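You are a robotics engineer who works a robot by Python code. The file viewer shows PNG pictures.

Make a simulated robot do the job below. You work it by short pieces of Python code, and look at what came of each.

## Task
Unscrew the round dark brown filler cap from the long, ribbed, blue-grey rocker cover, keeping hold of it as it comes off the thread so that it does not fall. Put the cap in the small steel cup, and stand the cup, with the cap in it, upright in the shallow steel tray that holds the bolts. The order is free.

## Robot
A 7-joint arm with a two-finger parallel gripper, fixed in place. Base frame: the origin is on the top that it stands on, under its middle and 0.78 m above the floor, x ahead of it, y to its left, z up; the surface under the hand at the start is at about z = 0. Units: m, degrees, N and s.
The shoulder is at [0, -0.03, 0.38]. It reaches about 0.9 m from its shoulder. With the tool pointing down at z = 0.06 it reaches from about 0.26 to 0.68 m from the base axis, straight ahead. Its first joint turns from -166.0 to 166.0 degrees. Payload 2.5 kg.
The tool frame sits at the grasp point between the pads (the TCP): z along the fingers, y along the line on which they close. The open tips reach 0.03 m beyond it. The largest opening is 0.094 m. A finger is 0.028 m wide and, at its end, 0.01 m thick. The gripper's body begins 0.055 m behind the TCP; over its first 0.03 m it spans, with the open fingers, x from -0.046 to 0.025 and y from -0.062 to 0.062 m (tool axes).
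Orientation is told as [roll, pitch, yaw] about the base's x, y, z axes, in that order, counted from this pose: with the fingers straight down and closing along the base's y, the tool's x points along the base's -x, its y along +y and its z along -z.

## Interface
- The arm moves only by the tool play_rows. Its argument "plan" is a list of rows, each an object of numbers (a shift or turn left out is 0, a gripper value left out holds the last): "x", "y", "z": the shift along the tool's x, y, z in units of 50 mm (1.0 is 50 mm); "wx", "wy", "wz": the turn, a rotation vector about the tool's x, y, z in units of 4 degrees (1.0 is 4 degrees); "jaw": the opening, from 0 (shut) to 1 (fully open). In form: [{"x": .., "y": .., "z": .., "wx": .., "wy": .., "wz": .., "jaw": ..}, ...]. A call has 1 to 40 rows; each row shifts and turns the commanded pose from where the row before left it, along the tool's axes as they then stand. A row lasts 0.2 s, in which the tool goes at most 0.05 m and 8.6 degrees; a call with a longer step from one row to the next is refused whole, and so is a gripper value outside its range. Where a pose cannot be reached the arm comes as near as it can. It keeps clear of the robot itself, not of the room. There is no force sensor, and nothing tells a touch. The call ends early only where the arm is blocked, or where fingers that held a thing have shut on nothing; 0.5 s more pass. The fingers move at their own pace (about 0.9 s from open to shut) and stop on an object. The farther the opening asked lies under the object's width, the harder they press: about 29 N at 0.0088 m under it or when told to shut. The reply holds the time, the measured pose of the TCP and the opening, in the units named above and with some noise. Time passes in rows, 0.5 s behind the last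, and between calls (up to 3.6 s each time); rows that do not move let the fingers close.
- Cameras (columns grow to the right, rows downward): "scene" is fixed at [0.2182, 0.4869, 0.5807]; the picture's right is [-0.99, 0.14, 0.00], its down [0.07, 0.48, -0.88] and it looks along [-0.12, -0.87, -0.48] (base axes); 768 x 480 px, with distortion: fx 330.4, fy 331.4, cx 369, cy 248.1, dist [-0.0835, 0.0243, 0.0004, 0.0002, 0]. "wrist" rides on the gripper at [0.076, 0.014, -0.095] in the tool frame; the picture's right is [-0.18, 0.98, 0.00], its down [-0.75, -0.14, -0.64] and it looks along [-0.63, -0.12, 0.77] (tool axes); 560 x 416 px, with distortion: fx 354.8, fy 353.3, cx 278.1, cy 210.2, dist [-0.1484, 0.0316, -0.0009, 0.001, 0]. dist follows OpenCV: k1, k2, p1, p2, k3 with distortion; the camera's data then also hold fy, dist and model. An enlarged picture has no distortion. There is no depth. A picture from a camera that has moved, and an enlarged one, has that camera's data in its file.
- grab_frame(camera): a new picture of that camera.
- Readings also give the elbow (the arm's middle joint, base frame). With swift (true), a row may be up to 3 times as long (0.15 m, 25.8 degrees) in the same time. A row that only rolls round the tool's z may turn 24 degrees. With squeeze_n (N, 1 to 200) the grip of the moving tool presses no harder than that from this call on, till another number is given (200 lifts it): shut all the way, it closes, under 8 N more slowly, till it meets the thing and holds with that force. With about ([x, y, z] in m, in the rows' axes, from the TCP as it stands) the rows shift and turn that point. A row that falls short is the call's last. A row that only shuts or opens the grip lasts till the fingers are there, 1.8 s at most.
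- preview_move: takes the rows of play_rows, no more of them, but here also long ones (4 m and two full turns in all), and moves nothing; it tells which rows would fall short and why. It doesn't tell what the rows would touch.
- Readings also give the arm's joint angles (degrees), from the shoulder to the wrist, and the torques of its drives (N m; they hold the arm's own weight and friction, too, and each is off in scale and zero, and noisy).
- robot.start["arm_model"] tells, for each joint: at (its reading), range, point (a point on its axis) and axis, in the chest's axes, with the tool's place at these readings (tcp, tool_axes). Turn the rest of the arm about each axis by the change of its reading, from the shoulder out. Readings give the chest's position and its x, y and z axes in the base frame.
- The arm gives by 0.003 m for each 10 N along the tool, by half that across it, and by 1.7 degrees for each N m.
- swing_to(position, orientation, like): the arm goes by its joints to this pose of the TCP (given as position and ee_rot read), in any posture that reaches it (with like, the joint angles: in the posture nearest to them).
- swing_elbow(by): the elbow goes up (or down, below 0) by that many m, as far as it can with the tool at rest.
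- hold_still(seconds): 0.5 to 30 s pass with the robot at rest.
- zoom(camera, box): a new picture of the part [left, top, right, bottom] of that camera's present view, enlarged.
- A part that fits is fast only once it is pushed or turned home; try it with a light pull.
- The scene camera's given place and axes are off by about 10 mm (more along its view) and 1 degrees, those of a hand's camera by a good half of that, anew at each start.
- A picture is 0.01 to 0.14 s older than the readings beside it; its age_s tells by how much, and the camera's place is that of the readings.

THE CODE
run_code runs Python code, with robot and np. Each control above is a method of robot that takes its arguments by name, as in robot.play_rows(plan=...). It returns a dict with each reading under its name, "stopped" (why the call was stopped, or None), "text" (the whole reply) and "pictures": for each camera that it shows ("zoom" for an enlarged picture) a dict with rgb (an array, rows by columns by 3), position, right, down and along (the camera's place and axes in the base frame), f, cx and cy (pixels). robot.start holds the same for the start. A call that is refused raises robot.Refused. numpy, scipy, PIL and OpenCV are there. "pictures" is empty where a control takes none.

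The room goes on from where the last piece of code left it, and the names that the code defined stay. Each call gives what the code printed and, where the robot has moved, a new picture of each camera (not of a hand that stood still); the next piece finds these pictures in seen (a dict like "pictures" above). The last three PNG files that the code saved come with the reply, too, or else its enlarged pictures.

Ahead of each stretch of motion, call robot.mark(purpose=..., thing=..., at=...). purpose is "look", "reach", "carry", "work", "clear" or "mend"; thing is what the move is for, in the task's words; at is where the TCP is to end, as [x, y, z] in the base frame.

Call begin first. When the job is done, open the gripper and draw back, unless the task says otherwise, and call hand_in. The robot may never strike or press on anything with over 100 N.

Request:
begin()

```text
The code runs in /workdir/runs/start0.
time: 0.0
position: [0.408, 0.0813, 0.3574]
ee_rot: [-0.1, 0.0, -0.1]
width: 0.094
joint angles: [-11.9, 16.1, 3.9, 109.5, -1.3, 54.5, 16.6]
joint torques: [-1.04, -13.15, -1.65, -5.56, 0.07, -0.08, -0.03]
elbow: [0.1362, 0.0014, 0.719]
chest position: [0.0005, 0.0002, 0.3801]
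chest axes: [[1.0, -0.0004, 0.0], [0.0004, 1.0, 0.0], [0.0, 0.0, 1.0]]
at 0 s; pictures: scene, wrist
```

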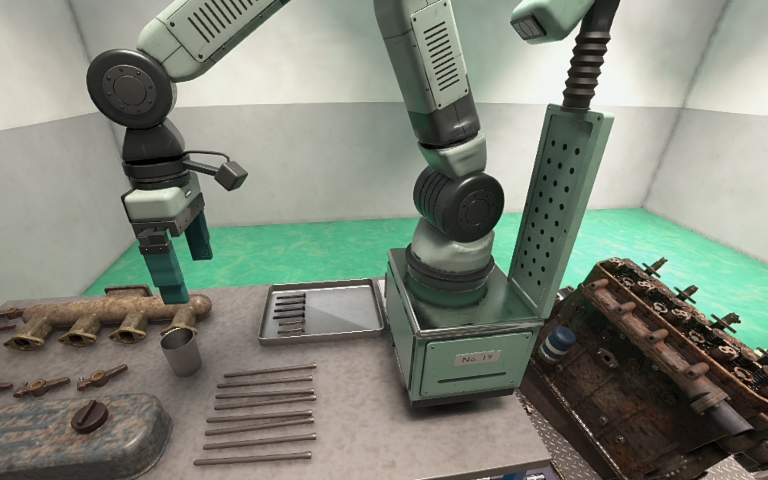

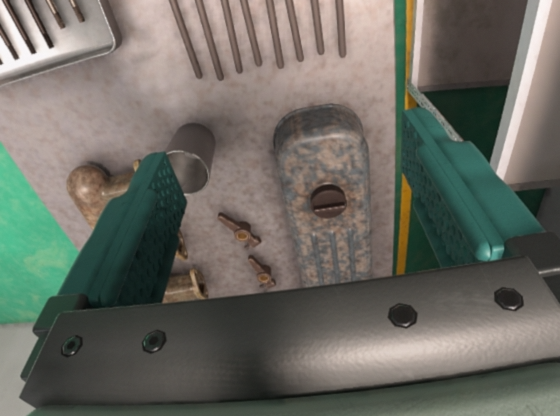

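```python
import json
s=robot.start
for k,v in s.items():
    if k not in('pictures',): print(k, v)
for c,p in s['pictures'].items():
    print(c,{k:v for k,v in p.items() if k!='rgb'})
from PIL import Image
z1=robot.zoom(camera='scene',box=[0,320,240,480]); Image.fromarray(z1['pictures']['zoom']['rgb']).save('z1.png')
z2=robot.zoom(camera='scene',box=[230,250,410,370]); Image.fromarray(z2['pictures']['zoom']['rgb']).save('z2.png')
z3=robot.zoom(camera='wrist',box=[140,90,400,290]); Image.fromarray(z3['pictures']['zoom']['rgb']).save('z3.png')
print({k:v for k,v in z1['pictures']['zoom'].items() if k!='rgb'}, z1['pictures']['zoom']['rgb'].shape)
```

```text
stopped None
text time: 0.0
position: [0.408, 0.0813, 0.3574]
ee_rot: [-0.1, 0.0, -0.1]
width: 0.094
joint angles: [-11.9, 16.1, 3.9, 109.5, -1.3, 54.5, 16.6]
joint torques: [-1.04, -13.15, -1.65, -5.56, 0.07, -0.08, -0.03]
elbow: [0.1362, 0.0014, 0.719]
chest position: [0.0005, 0.0002, 0.3801]
chest axes: [[1.0, -0.0004, 0.0], [0.0004, 1.0, 0.0], [0.0, 0.0, 1.0]]
time 0.0
position [0.408, 0.0813, 0.3574]
ee_rot [-0.1, 0.0, -0.1]
width 0.094
joint angles [-11.9, 16.1, 3.9, 109.5, -1.3, 54.5, 16.6]
joint torques [-1.04, -13.15, -1.65, -5.56, 0.07, -0.08, -0.03]
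elbow [0.1362, 0.0014, 0.719]
chest position [0.0005, 0.0002, 0.3801]
chest axes [[1.0, -0.0004, 0.0], [0.0004, 1.0, 0.0], [0.0, 0.0, 1.0]]
arm_model {'at': [-11.95, 16.12, 3.95, 109.46, -1.35, 54.46, 16.55], 'range': [[-164.0, 164.0], [-84.0, 118.0], [-147.0, 147.0], [2.0, 147.0], [-164.0, 164.0], [-115.0, 115.0], [-172.0, 172.0]], 'point': [[0.0, -0.03, -0.11], [0.0, -0.03, 0.0], [0.0298, -0.0237, 0.1054], [0.1338, 0.0009, 0.341], [0.2358, 0.0303, 0.311], [0.4078, 0.0813, 0.1828], [0.4078, 0.0813, 0.1128]], 'axis': [[0.0, 0.0, -1.0], [-0.207, 0.9783, 0.0], [0.2717, 0.0575, 0.9607], [-0.2713, 0.9623, 0.0191], [0.7801, 0.2314, -0.5813], [-0.2844, 0.9587, 0.0], [-0.0001, 0.0, -1.0]], 'slides': [False, False, False, False, False, False, False], 'tcp': [0.4078, 0.0813, -0.0222], 'tool_axes': [[-1.0, 0.0005, 0.0001], [0.0005, 1.0, 0.0], [-0.0001, 0.0, -1.0]]}
scene {'position': array([0.2182, 0.4869, 0.5807]), 'right': array([-0.9907,  0.1363,  0.    ]), 'down': array([ 0.0659,  0.4792, -0.8752]), 'along': array([-0.1193, -0.8671, -0.4837]), 'f': 330.4, 'cx': 369.0, 'cy': 248.1, 'fy': 331.4, 'dist': array([-0.0835,  0.0243,  0.0004,  0.0002,  0.    ]), 'model': 'radial', 'age_s': 0.043}
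wrist {'position': array([0.3313, 0.0963, 0.4518]), 'right': array([0.1848, 0.9827, 0.0018]), 'down': array([ 0.7529, -0.1427,  0.6425]), 'along': array([ 0.6317, -0.1174, -0.7663]), 'f': 354.8, 'cx': 278.1, 'cy': 210.2, 'fy': 353.3, 'dist': array([-0.1484,  0.0316, -0.0009,  0.001 ,  0.    ]), 'model': 'radial', 'age_s': 0.023}
{'position': array([0.2182, 0.4869, 0.5807]), 'right': array([-0.9907,  0.1363,  0.    ]), 'down': array([ 0.0659,  0.4792, -0.8752]), 'along': array([-0.1193, -0.8671, -0.4837]), 'f': 904.2, 'cx': 1107.5, 'cy': -199.5, 'age_s': 0.043} (480, 768, 3)
at 0 s; pictures: z1.png, z2.png, z3.png
```

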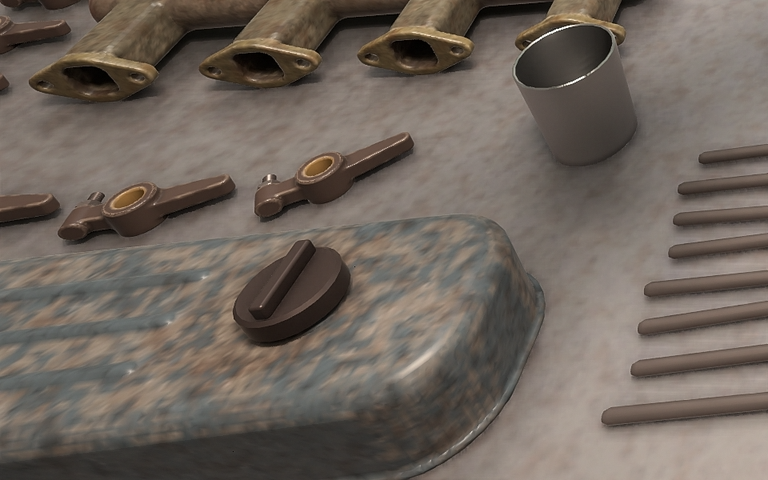

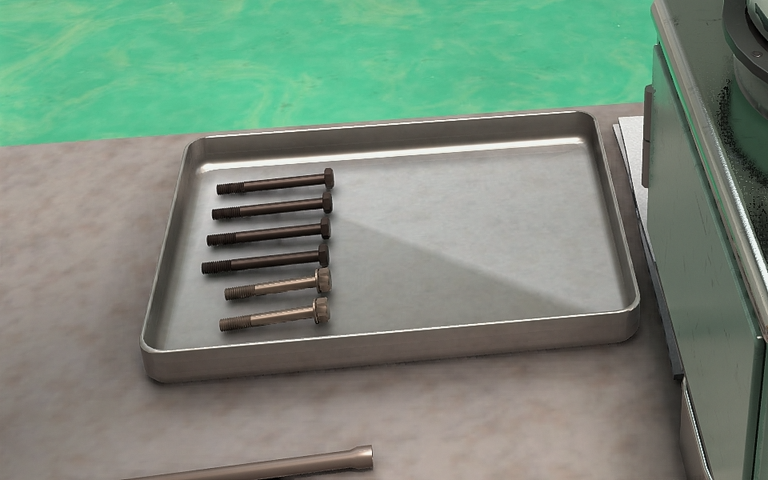

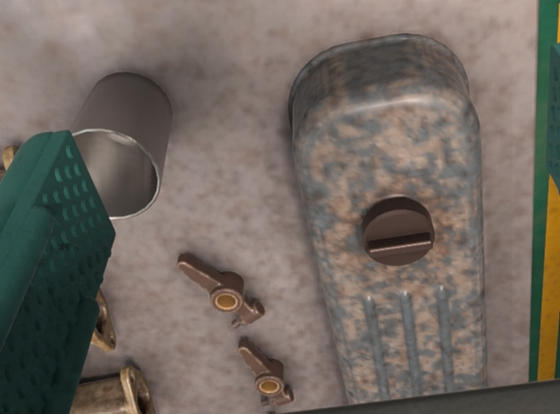

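```python
import cv2
def Z(cam,box,name=None):
    p=robot.zoom(camera=cam,box=box)['pictures']['zoom']
    if name: Image.fromarray(p['rgb']).save(name)
    return p
def ray(p,u,v):
    if 'dist' in p and p['dist'] is not None:
        K=np.array([[p['f'],0,p['cx']],[0,p.get('fy',p['f']),p['cy']],[0,0,1.]])
        x,y=cv2.undistortPointsIter(np.array([[[u,v]]],float),K,np.array(p['dist'],float),None,None,(3,100,1e-9))[0,0]
    else:
        x=(u-p['cx'])/p['f'];y=(v-p['cy'])/p.get('fy',p['f'])
    d=np.array(p['along'])+x*np.array(p['right'])+y*np.array(p['down'])
    return np.array(p['position']),d/np.linalg.norm(d)
def onz(p,u,v,z):
    o,d=ray(p,u,v);return o+d*(z-o[2])/d[2]
def tri(*obs):
    A=np.zeros((3,3));b=np.zeros(3);R=[]
    for p,u,v in obs:
        o,d=ray(p,u,v);M=np.eye(3)-np.outer(d,d);A+=M;b+=M@o;R.append((o,M))
    X=np.linalg.solve(A,b)
    return X,[round(float(np.linalg.norm(M@(X-o))),4) for o,M in R]
def proj(p,X):
    X=np.atleast_2d(X)-np.array(p['position'])
    c=np.stack([X@p['right'],X@p['down'],X@p['along']],1)
    K=np.array([[p['f'],0,p['cx']],[0,p.get('fy',p['f']),p['cy']],[0,0,1.]])
    d=np.array(p['dist'],float) if p.get('dist') is not None else np.zeros(5)
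    return cv2.projectPoints(c,np.zeros(3),np.zeros(3),K,d)[0][:,0]
np.set_printoptions(precision=4,suppress=True)
s_cap=Z('scene',[42,385,138,445],'a.png')
w_cap=Z('wrist',[288,171,368,231],'b.png')
s_cup=Z('scene',[130,320,234,385],'c.png')
for p in(s_cap,w_cap,s_cup):print(p['f'],p['cx'],p['cy'],p['rgb'].shape)
```

```text
2319.4 2471.2 -1003.7 (480, 768, 3)
2411.3 -62.5 269.9 (414, 560, 3)
2222.2 1691.9 -488.0 (480, 768, 3)
at 0 s; pictures: a.png, b.png, c.png
```

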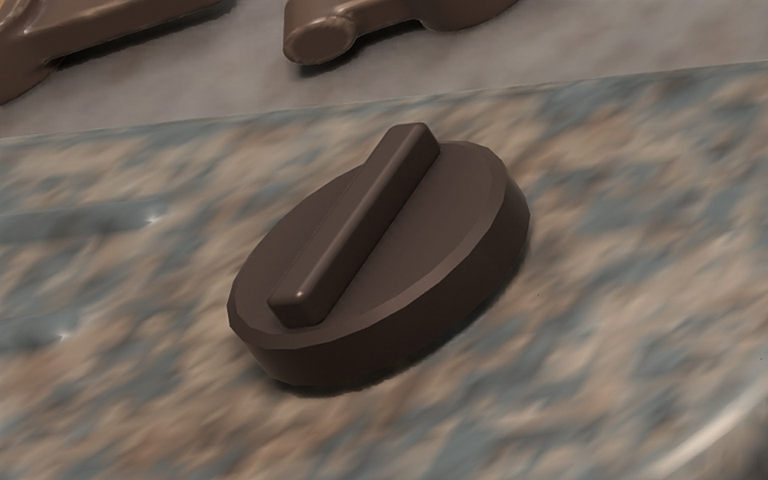

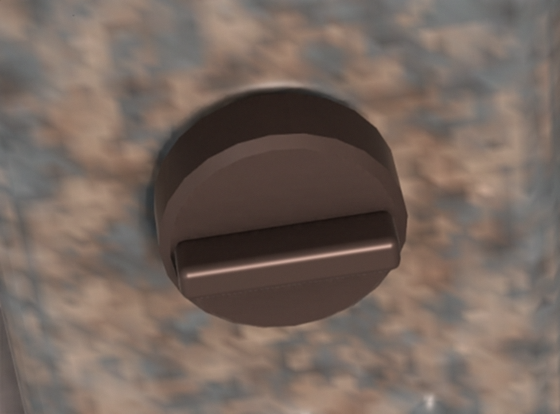

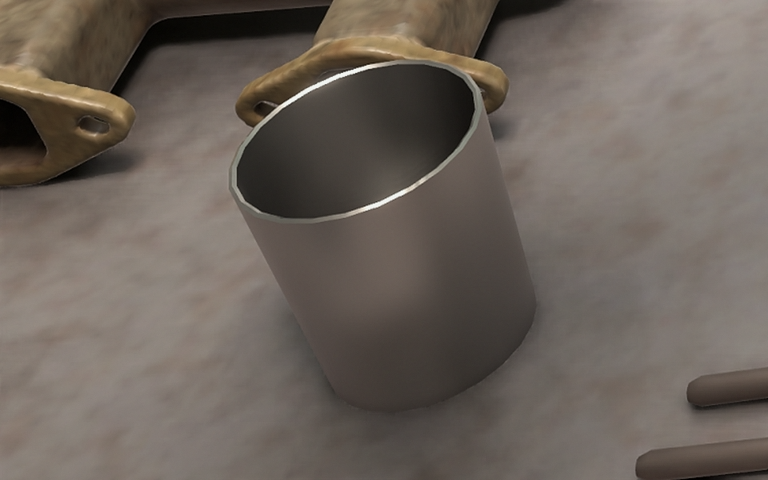

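```python
w_cup=Z('wrist',[130,110,250,200],'a.png')
w_tray=Z('wrist',[0,0,140,104],'b.png')
s_tray=z2['pictures']['zoom']
# rib ends top centre
print('rib +y end',tri((s_cap,287,298),(w_cap,396,253)))
print('rib -y end',tri((s_cap,408,126),(w_cap,183,284)))
print('cap top ctr',tri((s_cap,368,240),(w_cap,284,237)))
print('pushrod', )
s0=robot.start['pictures']['scene'];w0=robot.start['pictures']['wrist']
Image.fromarray(cv2.resize(w0['rgb'],None,fx=2,fy=2,interpolation=cv2.INTER_CUBIC)).save('c.png')
```

```text
rib +y end (array([0.6364, 0.1287, 0.099 ]), [0.0016, 0.0016])
rib -y end (array([0.6367, 0.0879, 0.0987]), [0.0016, 0.0016])
cap top ctr (array([0.6372, 0.1084, 0.0883]), [0.0014, 0.0014])
pushrod
at 0 s; pictures: a.png, b.png, c.png
```

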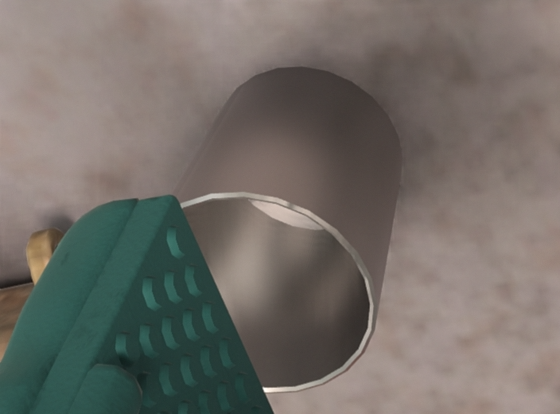

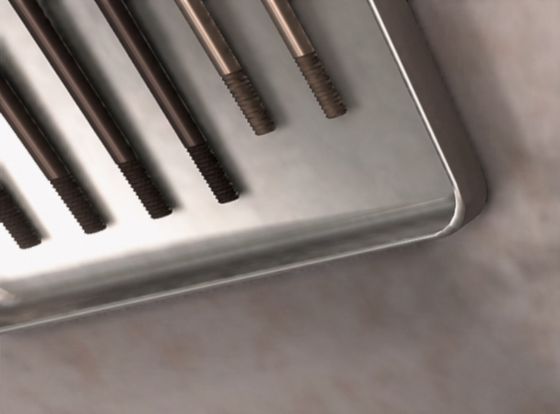

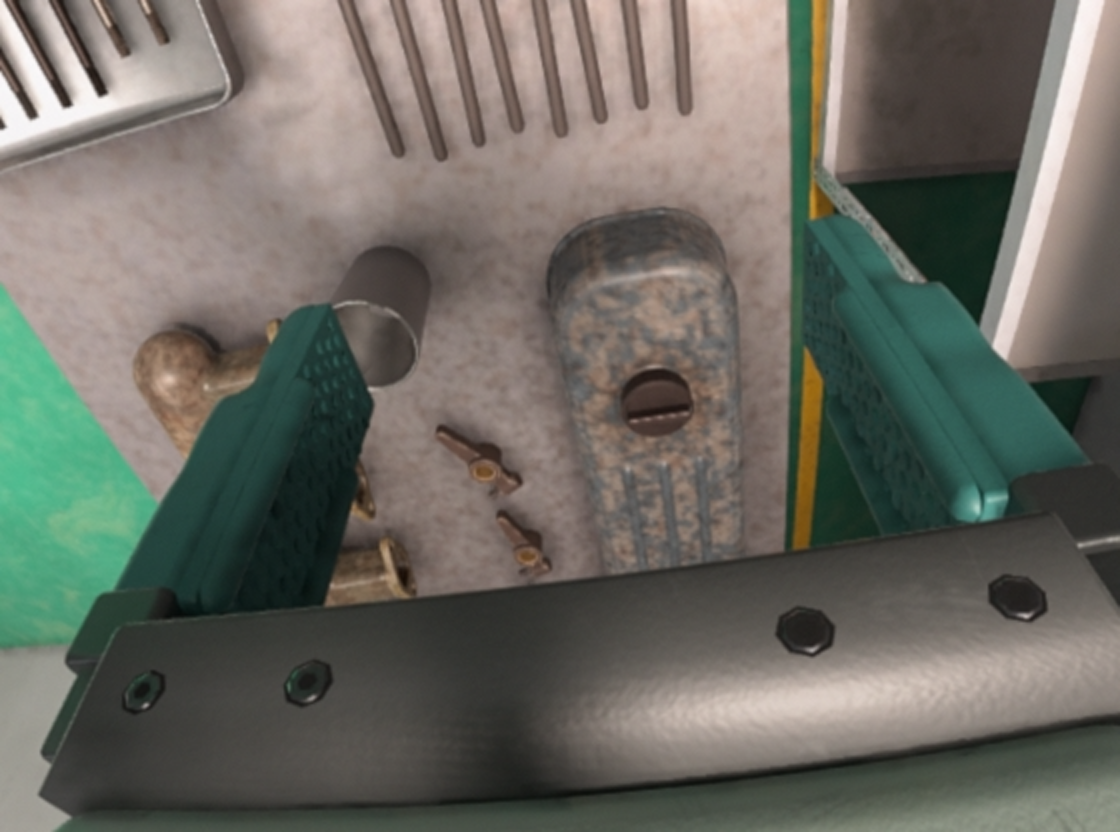

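```python
from scipy.optimize import least_squares
def circfit(obs,x0,fixz=None):
    def res(x):
        z=x[2] if fixz is None else fixz
        return [np.linalg.norm(onz(p,u,v,z)[:2]-x[:2])-x[3] for p,pts in obs for u,v in pts]+([x[2]-fixz] if fixz is not None else [])
    r=least_squares(res,x0);return r.x,np.abs(r.fun).max()
s_rim=[(230,180),(240,147),(280,103),(340,73),(410,59),(460,68),(483,95),(474,135),(440,172),(380,205),(310,223),(260,216)]
w_rim=[(190,198),(240,192),(290,203),(335,228),(365,265),(378,305),(368,347),(330,380),(285,392)]
print('cup rim',circfit([(s_cup,s_rim),(w_cup,w_rim)],[.5,-.05,.07,.03]))
s_bot=[(335,394),(355,407),(390,411),(440,402),(490,376),(525,340),(536,308)]
w_bot=[(240,88),(270,70),(305,67),(345,77),(380,103),(400,140)]
print('cup bot',circfit([(s_cup,s_bot),(w_cup,w_bot)],[.5,-.05,0,.03]))
print('cup bot z0',circfit([(s_cup,s_bot)],[.5,-.05,0,.03],0),circfit([(w_cup,w_bot)],[.5,-.05,0,.03],0))
s_c=[(228,310),(245,343),(290,349),(360,330),(430,290),(480,238),(507,180),(493,150),(240,268)]
w_c=[(160,215),(190,170),(240,141),(300,134),(350,146),(390,178),(408,220),(160,245)]
print('cap edge',circfit([(s_cap,s_c),(w_cap,w_c)],[.637,.108,.088,.024]))
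s_cb=[(270,378),(310,388),(370,379),(440,345),(500,285),(529,228)]
w_cb=[(160,165),(195,117),(245,92),(300,87),(350,106),(390,145)]
print('cap bottom',circfit([(s_cap,s_cb),(w_cap,w_cb)],[.637,.108,.078,.024]))
for a,b in [((221,325),(337,113)),((226,294),(264,129)),((203,268),(229,198)),((208,241),(161,212)),((213,214),(95,228)),((218,189),(30,243))]:
    print('bolt tip',tri((s_tray,*a),(w_tray,*b)))
print('tray corner',tri((s_tray,146,350),(w_tray,455,228)))
for uv in [(140,352),(188,139),(594,110),(642,308)]: print('tray',onz(s_tray,*uv,0.025))
for uv in [(333,178),(328,312)]: print('bolt head',onz(s_tray,*uv,0.008))
for uv in [(410,407),(515,396),(388,345)]: print('pedestal',onz(s0,*uv,0.0))
```

```text
cup rim (array([ 0.5538, -0.0674,  0.0838,  0.0345]), np.float64(0.0012361219491493838))
cup bot (array([-166.0177,  202.2879,    0.0041,  262.07  ]), np.float64(0.016519868947057148))
cup bot z0 (array([-136.9166,  276.9226,    0.    ,  309.2054]), np.float64(0.01223073748758452)) (array([-224.3811,  137.6565,   -0.    ,  263.7257]), np.float64(0.008322256923008808))
cap edge (array([0.637 , 0.108 , 0.0885, 0.025 ]), np.float64(0.002330604312931781))
cap bottom (array([0.6362, 0.1082, 0.075 , 0.0252]), np.float64(0.002794291650304523))
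bolt tip (array([ 0.361 , -0.1518,  0.0015]), [0.0007, 0.0007])
bolt tip (array([ 0.3608, -0.181 ,  0.001 ]), [0.0007, 0.0007])
bolt tip (array([ 0.3786, -0.2072,  0.0024]), [0.001, 0.001])
bolt tip (array([ 0.3785, -0.2361,  0.0016]), [0.0008, 0.0008])
bolt tip (array([ 0.3784, -0.2641,  0.0026]), [0.0012, 0.0012])
bolt tip (array([ 0.3782, -0.2927,  0.0026]), [0.0015, 0.0015])
tray corner (array([ 0.4019, -0.1238,  0.0126]), [0.0016, 0.0016])
tray [ 0.3996 -0.1096  0.025 ]
tray [ 0.3991 -0.3276  0.025 ]
tray [ 0.097  -0.3243  0.025 ]
tray [ 0.099  -0.1058  0.025 ]
bolt head [ 0.2939 -0.2881  0.008 ]
bolt head [ 0.2929 -0.1475  0.008 ]
pedestal [0.0829 0.0947 0.    ]
pedestal [-0.1358  0.1039  0.    ]
pedestal [ 0.095  -0.0756  0.    ]
at 0 s; pictures: none, as the robot has not moved
```

```python
from scipy.spatial.transform import Rotation as Rot
print('cup bot',circfit([(s_cup,s_bot),(w_cup,w_bot)],[.554,-.067,0,.03]))
R0=np.diag([-1.,1,-1])
def Rt(rpy): return Rot.from_euler('xyz',rpy,degrees=True).as_matrix()@R0
P0=np.array(s['position']);RR0=Rt(s['ee_rot'])
w_fl=Z('wrist',[120,135,220,215],'a.png');w_fr=Z('wrist',[370,95,470,180],'b.png')
s_f=Z('scene',[110,210,260,315],'c.png')
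for sy in(-1,1):
  for sx in(1,-1):
    X=P0+RR0@np.array([sx*.014,sy*.047,.03])
    print(sx,sy,proj(w_fl if sy<0 else w_fr,X),proj(s_f,X))
W0={}
for i,l in enumerate(range(0,400,130)):
    for j,t in enumerate(range(0,300,100)):
        W0[i,j]=Z('wrist',[l,t,l+160,t+119])
w0full=Z('wrist',[100,0,480,300])
```

```text
cup bot (array([ 0.5552, -0.0678, -0.0038,  0.0301]), np.float64(0.000583813193067783))
1 -1 [[218.11    93.0633]] [[529.6379 221.828 ]]
-1 -1 [[342.5587 357.9841]] [[443.3728 227.5081]]
1 1 [[133.5109  98.9238]] [[437.8659 389.4052]]
-1 1 [[126.6566 378.1913]] [[333.693  397.5662]]
at 0 s; pictures: a.png, b.png, c.png
```

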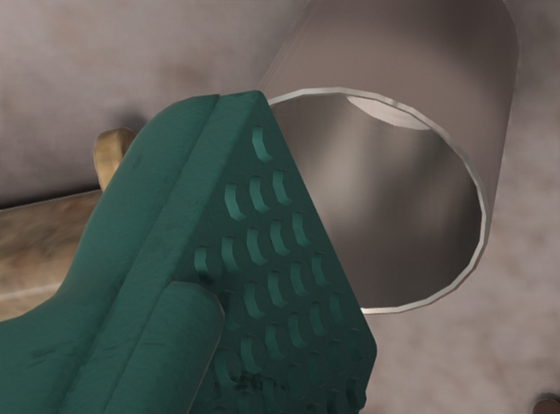

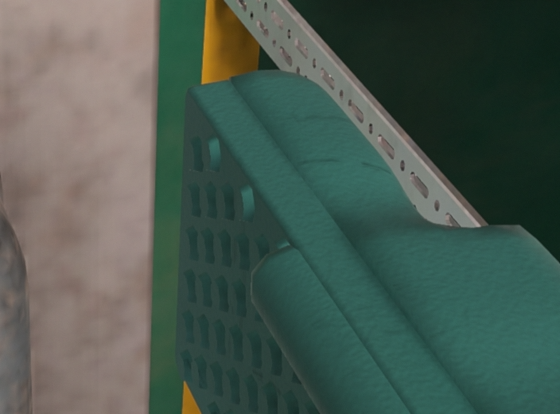

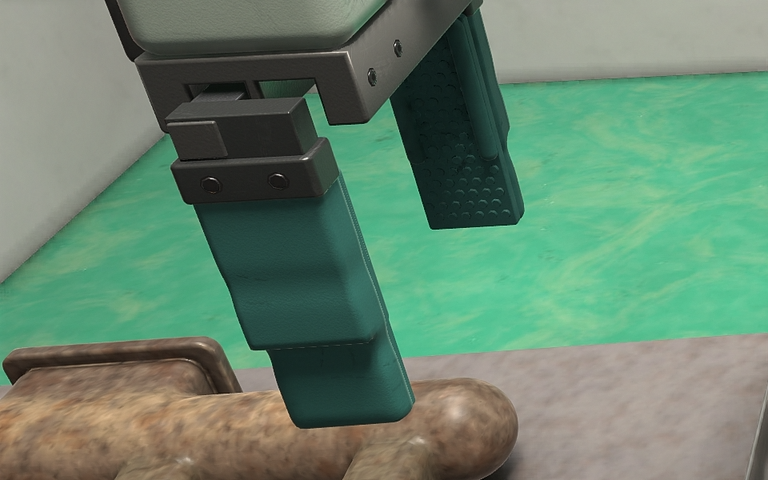

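```python
cur={'p':P0.copy(),'R':Rt([0,0,0]),'jaw':1.0}
def rows_from(poses,jaws=None,start=None):
    st=start or cur
    p,R=st['p'],st['R'];rows=[]
    for i,(q,Q) in enumerate(poses):
        d=R.T@(np.array(q)-p)/.05;w=Rot.from_matrix(R.T@Q).as_rotvec(degrees=True)/4
        r=dict(zip(['x','y','z','wx','wy','wz'],[round(float(a),6) for a in list(d)+list(w)]))
        if jaws is not None: r['jaw']=float(jaws[i])
        rows.append(r);p,R=np.array(q),Q
    return rows
def ease(n,a=0.25):
    t=(np.arange(n)+.5)/n;v=np.minimum(1,np.minimum(t,1-t)/a);return np.cumsum(v)/v.sum()
def bez(C,t):
    C=[np.array(c,float) for c in C]
    while len(C)>1:C=[a*(1-t)+b*t for a,b in zip(C,C[1:])]
    return C[0]
def play(poses,jaws=None,**kw):
    r=robot.play_rows(plan=rows_from(poses,jaws),**kw)
    cur['p'],cur['R']=np.array(poses[-1][0],float),poses[-1][1]
    if jaws is not None:cur['jaw']=jaws[-1]
    print(r['text']);return r
tgt=np.array([.637,.107,.172])
E=ease(16)
poses=[(bez([P0,[.62,.105,.30],tgt],t),Rt([0,0,-90*t])) for t in E];jaws=[1-.6*t for t in E]
ext=poses+[([.637,.107,.123],Rt([0,0,-90]))]+[([.637,.107,.123],Rt([0,0,y])) for y in range(-60,181,30)]+[([.637,.107,.123],Rt([0,0,y])) for y in (185,190,195,200)]
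print(robot.preview_move(plan=rows_from(ext))['text'])
```

```text
every row is in reach
at 0 s; pictures: scene, wrist
```

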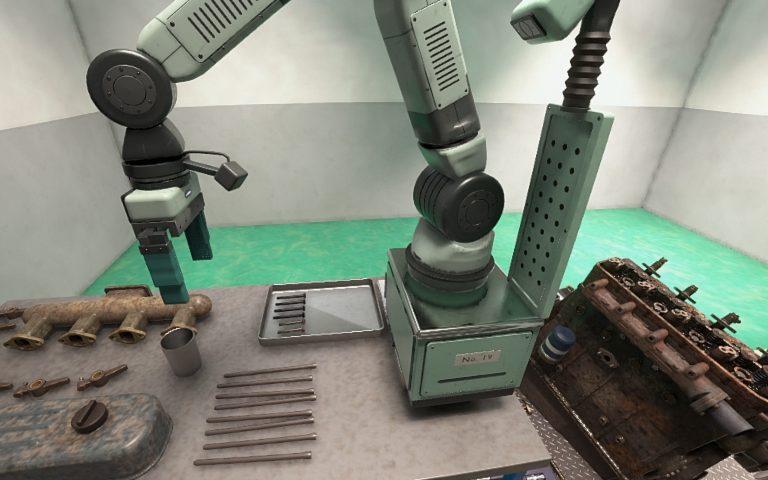

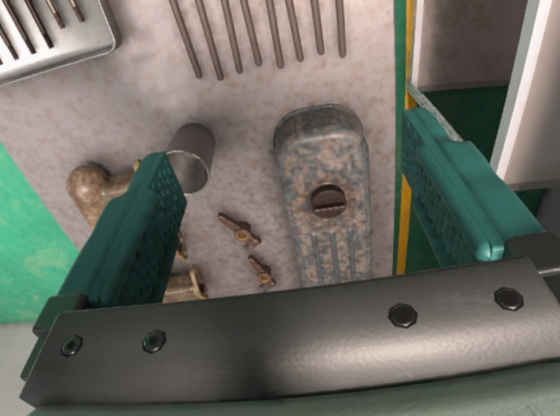

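```python
robot.mark(purpose='reach',thing='filler cap',at=tgt.tolist())
r1=play(poses,jaws)
w1=r1['pictures']['wrist']
w1_cap=Z('wrist',[170,40,390,204],'a.png')
s1_f=Z('scene',[10,340,170,445],'b.png')
```

```text
time: 3.9
position: [0.6375, 0.1079, 0.1725]
ee_rot: [-0.2, 0.1, -90.1]
width: 0.0372
joint angles: [-18.2, 66.2, -14.6, 52.7, 15.2, 62.8, 95.1]
joint torques: [-1.01, -24.28, -3.94, -5.74, 0.08, -0.13, -0.05]
elbow: [0.3378, 0.0685, 0.4943]
joints allow a turn about the tool's z of: [90.0, -290.0]
chest position: [0.0005, 0.0002, 0.3801]
chest axes: [[1.0, 0.0, 0.0], [0.0, 1.0, 0.0], [0.0, 0.0, 1.0]]
Traceback (most recent call last):
  File "code7", line 4, in <module>
    w1=r1['pictures']['wrist']
       ~~~~~~~~~~~~~~^^^^^^^^^
KeyError: 'wrist'
at 4 s; pictures: scene, wrist
```

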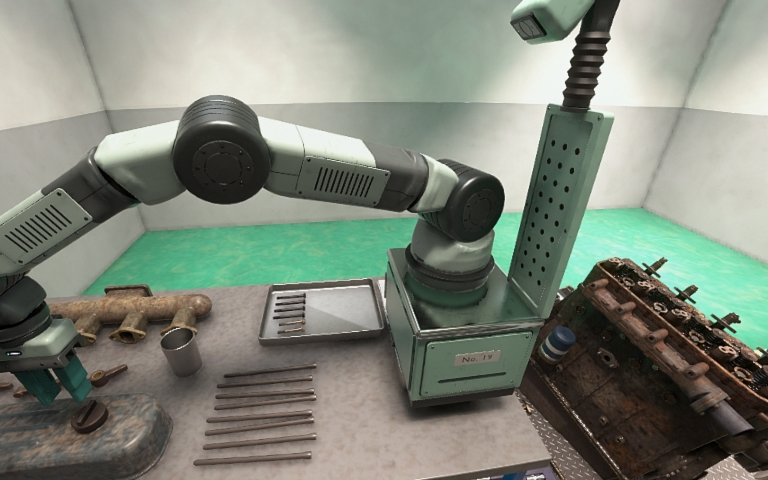

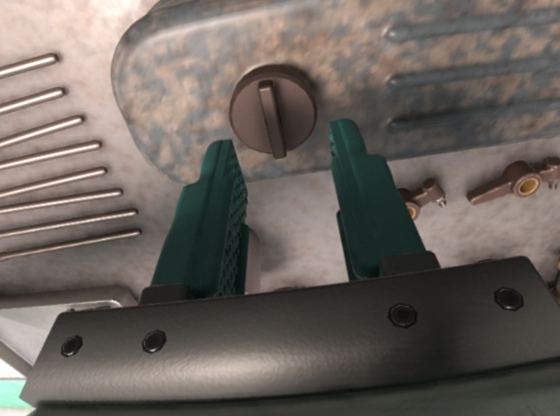

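```python
w1=seen['wrist']
w1_cap=Z('wrist',[190,50,370,184],'a.png')
s1_f=Z('scene',[10,350,138,440],'b.png')
w1_rod=Z('wrist',[0,40,290,256],'c.png')
print({k:v for k,v in w1_cap.items() if k!='rgb'})
```

```text
{'position': array([0.6512, 0.1844, 0.2671]), 'right': array([ 0.9831, -0.1831, -0.0034]), 'down': array([-0.1383, -0.7548,  0.6411]), 'along': array([-0.12  , -0.6298, -0.7674]), 'f': 1039.7, 'cx': 274.5, 'cy': 490.7, 'age_s': 0.039}
at 4 s; pictures: a.png, b.png, c.png
```

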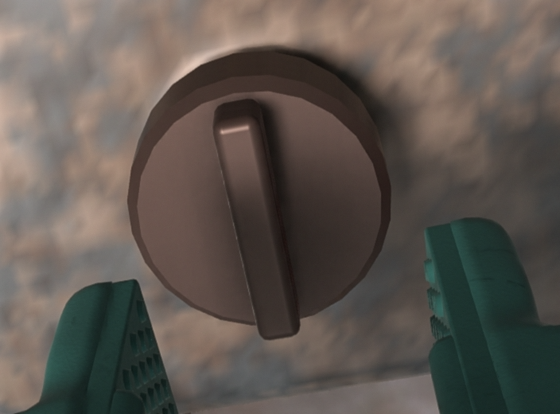

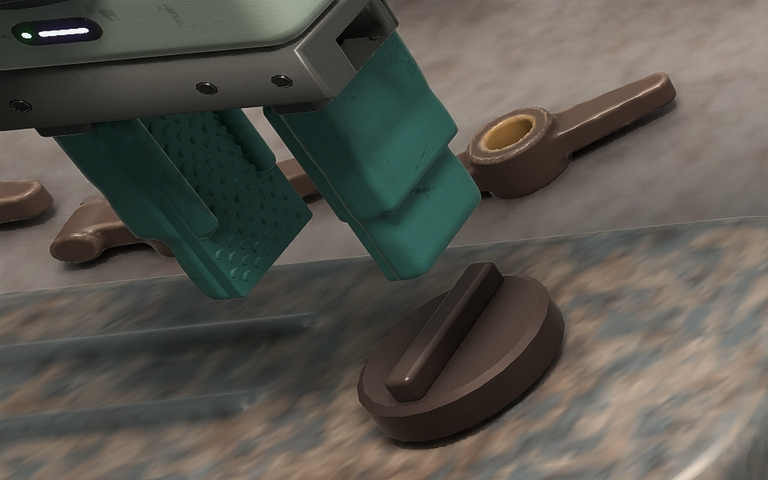

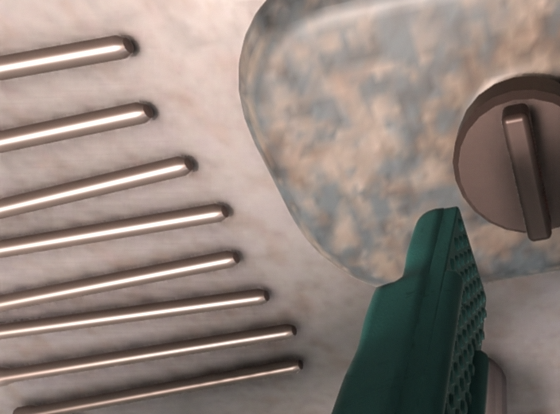

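```python
Image.fromarray(W0[1,0]['rgb']).save('a.png');Image.fromarray(W0[2,0]['rgb']).save('b.png')
w1_rk=Z('wrist',[370,10,560,230],'c.png')
```

```text
at 4 s; pictures: a.png, b.png, c.png
```

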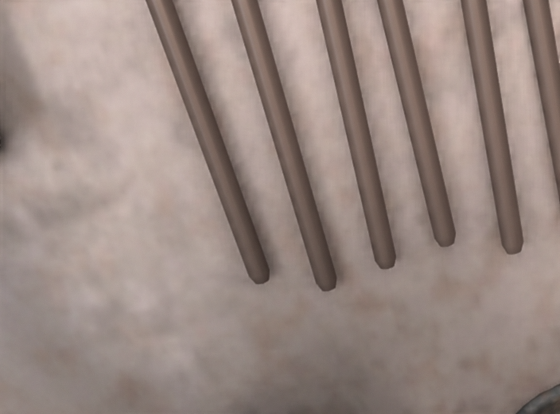

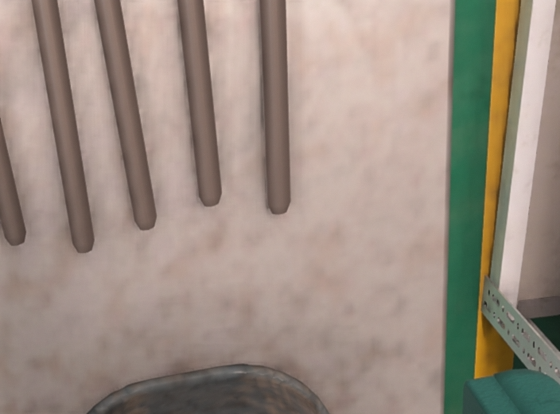

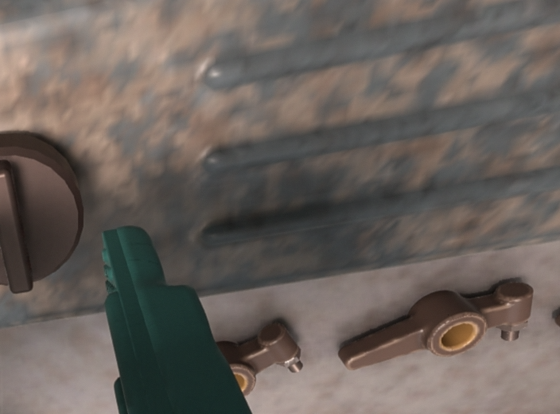

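```python
Z1=z1['pictures']['zoom'];Z3=z3['pictures']['zoom']
def isscene(p): return np.linalg.norm(np.array(p['position'])-[0.2182,0.4869,0.5807])<.002
def corr(p,x):
    c=x[6:12] if isscene(p) else x[:6]
    M=np.stack([p['right'],p['down'],p['along']],1)
    q=dict(p);q['position']=p['position']+M@c[:3];M=M@Rot.from_rotvec(c[3:]).as_matrix()
    q['right'],q['down'],q['along']=M.T;return q
P1=np.array([.6373,.1076,.1724]);RR1=Rt([-.1,.05,-90.05])
fing=[(P0,RR0,.094,1,-1,w_fl,262,91),(P0,RR0,.094,-1,-1,w_fl,378,348),(P0,RR0,.094,1,1,w_fr,189,87),(P0,RR0,.094,-1,1,w_fr,176,366),
(P0,RR0,.094,1,-1,s_f,518,225),(P0,RR0,.094,-1,-1,s_f,430,229),(P0,RR0,.094,1,1,s_f,415,402),
(P1,RR1,.0374,1,-1,w1_cap,136,279),(P1,RR1,.0374,1,1,w1_cap,425,228),
(P1,RR1,.0374,1,1,s1_f,245,296),(P1,RR1,.0374,-1,1,s1_f,313,215),(P1,RR1,.0374,1,-1,s1_f,390,280)]
a=[(699,158),(678,189),(673,219),(668,252),(644,289),(638,327),(631,368),(601,416)]
b=[(W0[1,0],261,282),(W0[1,0],328,289),(W0[1,0],387,267),(W0[1,0],446,245),(W0[1,0],514,252),(W0[2,0],147,228),(W0[2,0],211,205),(W0[2,0],279,212)]
c=[(301,366),(296,331),(269,296),(239,258),(228,210),(194,163),(153,111),(134,45)]
pts=[[(Z1,*i),j,(w1_rod,*k)] for i,j,k in zip(a,b,c)]
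pts+=[[(Z1,128,197),(Z3,268,385),(w1_rk,458,335)],[(Z1,317,167),(Z3,227,300)]]
for a_,b_ in [((221,325),(337,113)),((203,268),(229,198)),((218,189),(30,243))]: pts.append([(s_tray,*a_),(w_tray,*b_)])
pts+=[[(s_cap,287,298),(w_cap,396,253),(w1_cap,235,127)],[(s_cap,408,125),(w_cap,183,284),(w1_cap,279,336)]]
def perp(p,u,v,X):
    o,d=ray(p,u,v);e=X-o;e=e-d*(e@d);return e
def res(x):
    r=list(x[:3]/.004)+list(x[3:6]/.008)+list(x[6:9]/.008)+list(x[9:12]/.014)+[(x[12]-.0135)/.001,(x[13]-.03)/.0005,x[14]/.0005]
    for P,R,w,sx,sy,p,u,v in fing:
        r+=list(perp(corr(p,x),u,v,P+R@[sx*x[12],sy*(w/2+x[14]),x[13]])/.0006)
    for i,ob in enumerate(pts):
        for p,u,v in ob:r+=list(perp(corr(p,x),u,v,x[15+3*i:18+3*i])/.0008)
    return np.array(r)
x0=np.r_[np.zeros(12),.0135,.03,0,np.concatenate([tri(*o)[0] for o in pts])]
sol=least_squares(res,x0,x_scale=.01);CX=sol.x
print(CX[:15]);print(CX[15:].reshape(-1,3));print(np.abs(sol.fun).max(),np.sqrt((sol.fun**2).mean()))
print('sd',np.sqrt(np.diag(np.linalg.inv(sol.jac.T@sol.jac)))[-3:])
C=lambda p:corr(p,CX)
w1_top=[(139,200),(146,160),(172,122),(210,99),(290,96),(335,118),(368,157),(381,205),(372,255),(340,296),(215,315),(170,283),(146,245)]
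w0_top=[(170,220),(195,180),(240,155),(290,149),(340,158),(380,188)]
s_top=[(236,300),(250,327),(290,335),(350,320),(420,281),(470,230),(492,180),(485,153)]
print('cap top face',circfit([(C(w1_cap),w1_top),(C(w_cap),w0_top),(C(s_cap),s_top)],[.637,.108,.09,.023]))
print('cap bottom',circfit([(C(s_cap),s_cb),(C(w_cap),w_cb)],[.637,.108,.078,.024]))
print('cup rim',circfit([(C(s_cup),s_rim),(C(w_cup),w_rim)],[.55,-.06,.08,.03]))
print('cup bot',circfit([(C(s_cup),s_bot),(C(w_cup),w_bot)],[.554,-.067,0,.03]))
```

```text
[-0.0034  0.0018 -0.0006  0.0068 -0.0004  0.0065 -0.0004 -0.0036  0.0126
 -0.0018 -0.003  -0.0075  0.0137  0.03    0.0007]
[[ 0.461  -0.0316  0.005 ]
 [ 0.4695 -0.0059  0.004 ]
 [ 0.4657  0.0202  0.0042]
 [ 0.4619  0.046   0.004 ]
 [ 0.47    0.0723  0.0036]
 [ 0.4663  0.0979  0.0029]
 [ 0.4623  0.1239  0.0035]
 [ 0.4706  0.1501  0.0032]
 [ 0.8412 -0.0318  0.0216]
 [ 0.7256 -0.0419  0.0225]
 [ 0.3575 -0.1497  0.0076]
 [ 0.3749 -0.2045  0.008 ]
 [ 0.3745 -0.2878  0.0087]
 [ 0.63    0.125   0.1017]
 [ 0.6299  0.085   0.1017]]
1.841670609498755 0.40908932949902505
sd [0.0007 0.0007 0.0012]
cap top face (array([0.6301, 0.1048, 0.0923, 0.022 ]), np.float64(0.001104973257441088))
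cap bottom (array([0.631 , 0.105 , 0.0746, 0.0235]), np.float64(0.0006187462780065899))
cup rim (array([ 0.5499, -0.0697,  0.0841,  0.034 ]), np.float64(0.0006406659055851749))
cup bot (array([ 0.5501, -0.0692, -0.0018,  0.0294]), np.float64(0.0007225283263547801))
at 4 s; pictures: none, as the robot has not moved
```

```python
print('rib base',tri((C(s_cap),300,326),(C(w1_cap),238,99)))
tgt=np.array([.630,.1046,.1238])
E=ease(7,.35)
poses=[(bez([cur['p'],[.630,.1046,.155],tgt],t),Rt([0,0,-90])) for t in E];jaws=[.4-.12*t for t in E]
robot.mark(purpose='reach',thing='filler cap',at=tgt.tolist())
r2=play(poses,jaws)
w2_cap=Z('wrist',[190,90,390,240],'a.png')
s2_f=Z('scene',[42,385,138,445],'b.png')
```

```text
rib base (array([0.6304, 0.126 , 0.0929]), [0.0001, 0.0001])
time: 5.7
position: [0.6308, 0.1032, 0.1241]
ee_rot: [-0.2, 0.1, -90.0]
width: 0.0284
joint angles: [-18.0, 69.5, -14.0, 54.8, 15.8, 57.4, 94.3]
joint torques: [-0.68, -24.56, -3.85, -5.57, 0.13, -0.11, -0.06]
elbow: [0.3419, 0.0692, 0.4723]
joints allow a turn about the tool's z of: [90.0, -300.0]
chest position: [0.0005, 0.0002, 0.3801]
chest axes: [[1.0, 0.0, 0.0], [0.0, 1.0, 0.0], [0.0, 0.0, 1.0]]
at 6 s; pictures: scene, wrist, a.png, b.png
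```

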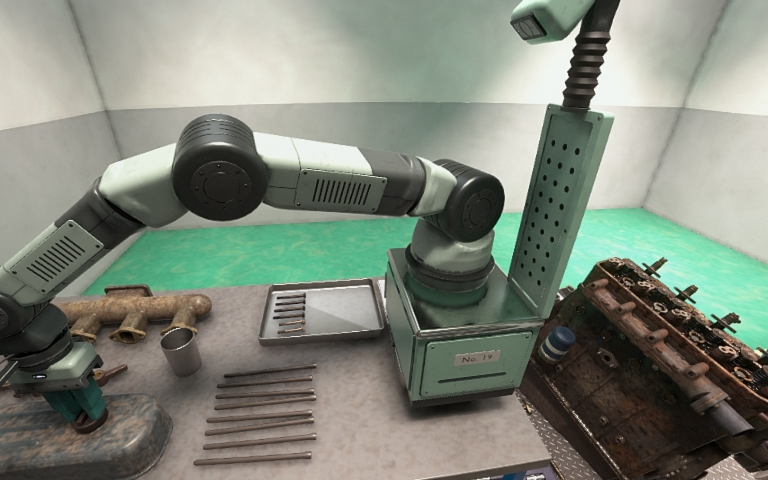

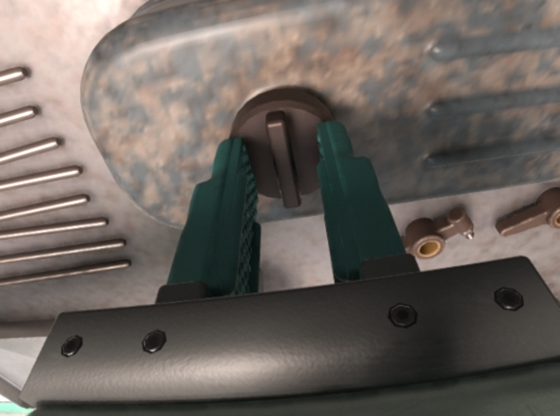

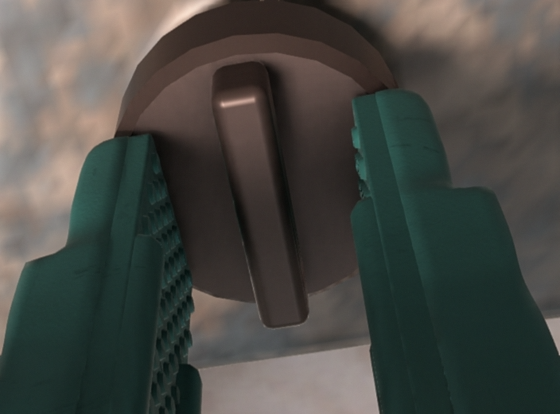

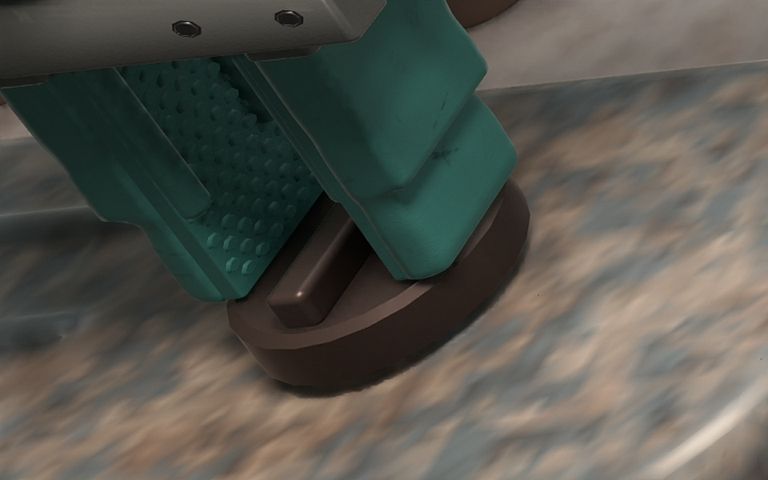

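```python
A=onz(C(w2_cap),238,99,.1017);B=onz(C(w2_cap),286,324,.1017);print(A,B,(A+B)/2)
print('finger corners',tri((C(w2_cap),151,133),(C(s2_f),395,280)),tri((C(w2_cap),353,97),(C(s2_f),243,297)))
robot.mark(purpose='reach',thing='filler cap',at=cur['p'].tolist())
r3=play([(cur['p'],cur['R'])],[0.0])
w3_cap=Z('wrist',[190,70,390,220],'a.png')
s3_f=Z('scene',[42,385,138,445],'b.png')
```

```text
[0.6289 0.1242 0.1017] [0.6289 0.0843 0.1017] [0.6289 0.1043 0.1017]
finger corners (array([0.6149, 0.119 , 0.0956]), [0.0004, 0.0004]) (array([0.6445, 0.1189, 0.0953]), [0.0004, 0.0004])
time: 6.5
position: [0.6305, 0.1032, 0.1241]
ee_rot: [-0.2, 0.1, -90.0]
width: 0.0071
joint angles: [-18.0, 69.5, -14.0, 54.8, 15.8, 57.5, 94.3]
joint torques: [-0.71, -24.71, -3.95, -5.76, 0.09, -0.44, -0.05]
elbow: [0.3419, 0.0692, 0.4723]
joints allow a turn about the tool's z of: [90.0, -300.0]
chest position: [0.0005, 0.0002, 0.3801]
chest axes: [[1.0, 0.0, 0.0], [0.0, 1.0, 0.0], [0.0, 0.0, 1.0]]
at 7 s; pictures: scene, wrist, a.png, b.png
```

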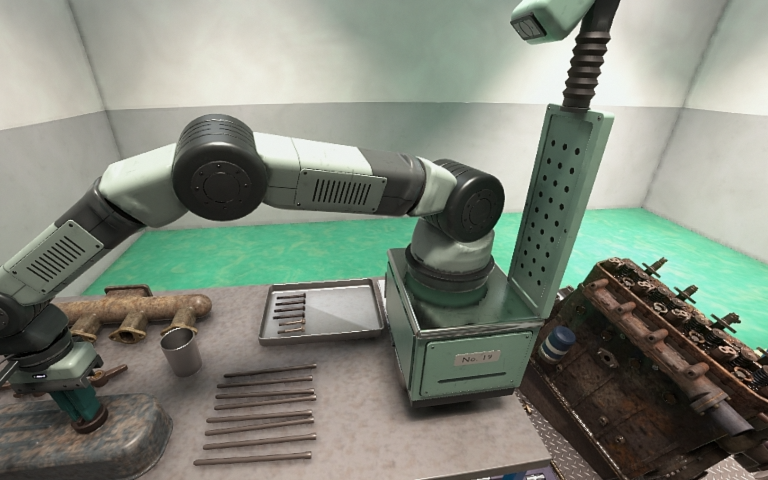

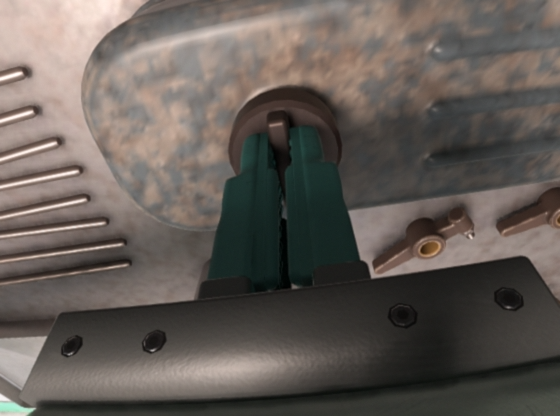

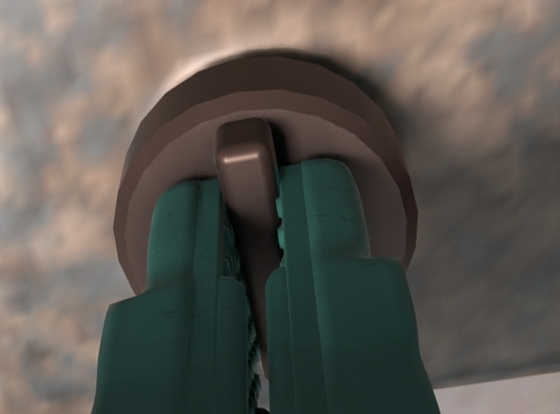

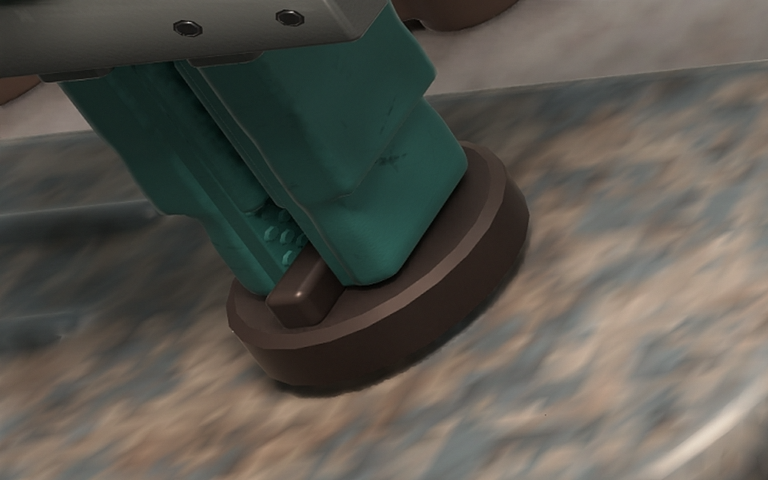

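```python
p0=cur['p'].copy();tgt=np.array([.6295,.1050,.1242])
E=ease(8,.35)
poses=[(p0+(tgt-p0)*t,Rt([0,0,-90+28*t])) for t in E]
robot.mark(purpose='work',thing='filler cap',at=tgt.tolist())
r4=play(poses)
w4_cap=Z('wrist',[190,70,390,220],'a.png')
s4_f=Z('scene',[42,385,138,445],'b.png')
```

```text
time: 8.4
position: [0.6306, 0.1033, 0.1243]
ee_rot: [0.2, 0.0, -62.1]
width: 0.0071
joint angles: [-15.8, 68.8, -8.6, 55.4, 9.7, 56.2, 69.3]
joint torques: [-1.91, -24.55, -0.97, -4.97, 0.37, 0.39, -0.12]
elbow: [0.3432, 0.0599, 0.4802]
joints allow a turn about the tool's z of: [120.0, -270.0]
chest position: [0.0005, 0.0002, 0.3801]
chest axes: [[1.0, 0.0, 0.0], [0.0, 1.0, 0.0], [0.0, 0.0, 1.0]]
at 8 s; pictures: scene, wrist, a.png, b.png
```

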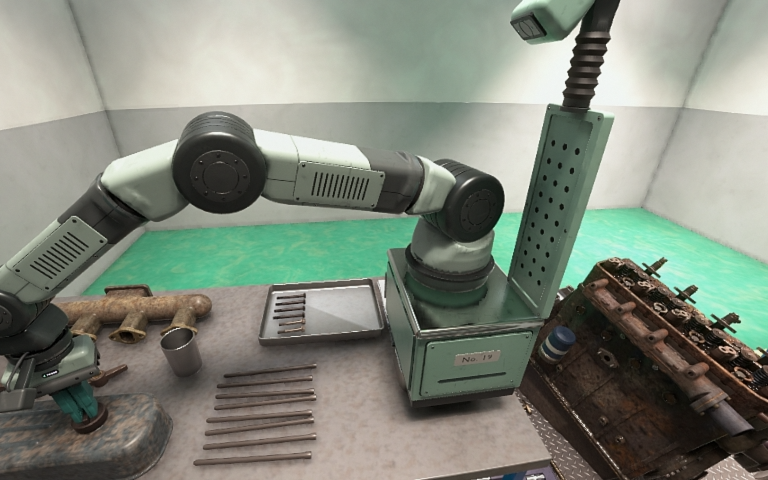

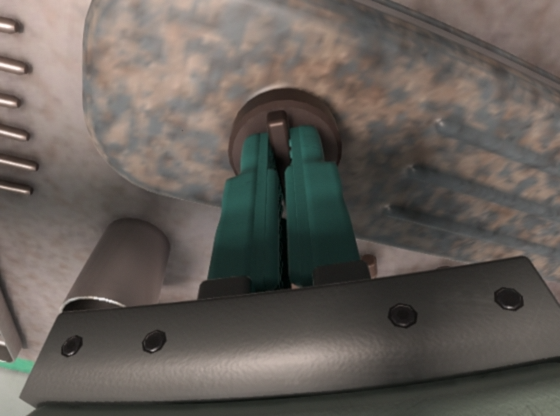

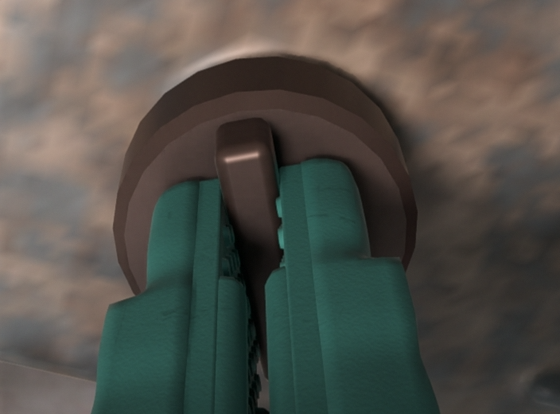

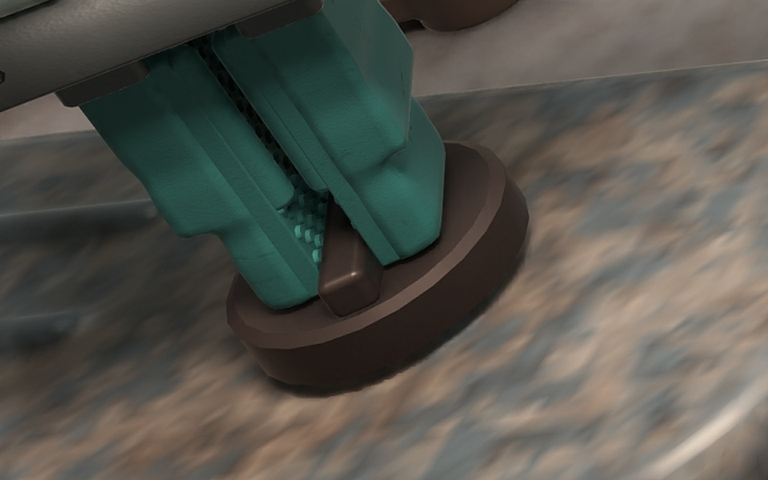

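```python
p0=cur['p'].copy();tgt=np.array([.6298,.1046,.1268])
E=ease(35,.1)
poses=[(p0+(tgt-p0)*t,Rt([0,0,-62+260*t])) for t in E]
print(robot.preview_move(plan=rows_from(poses))['text'])
robot.mark(purpose='work',thing='filler cap',at=tgt.tolist())
r5=play(poses)
w5_cap=Z('wrist',[190,70,390,220],'a.png')
s5_f=Z('scene',[42,385,138,445],'b.png')
```

```text
every row is in reach
time: 15.6
position: [0.6288, 0.1063, 0.1268]
ee_rot: [0.1, -0.1, -161.8]
width: 0.0071
joint angles: [3.8, 73.6, 38.8, 55.5, -42.7, 63.0, -166.4]
joint torques: [-0.61, -26.04, 4.84, -4.76, -0.09, -0.09, -0.07]
elbow: [0.3585, -0.031, 0.454]
joints allow a turn about the tool's z of: [360.0, -10.0]
chest position: [0.0005, 0.0002, 0.3801]
chest axes: [[1.0, 0.0, -0.0001], [0.0, 1.0, 0.0], [0.0001, 0.0, 1.0]]
at 16 s; pictures: scene, wrist, a.png, b.png
```

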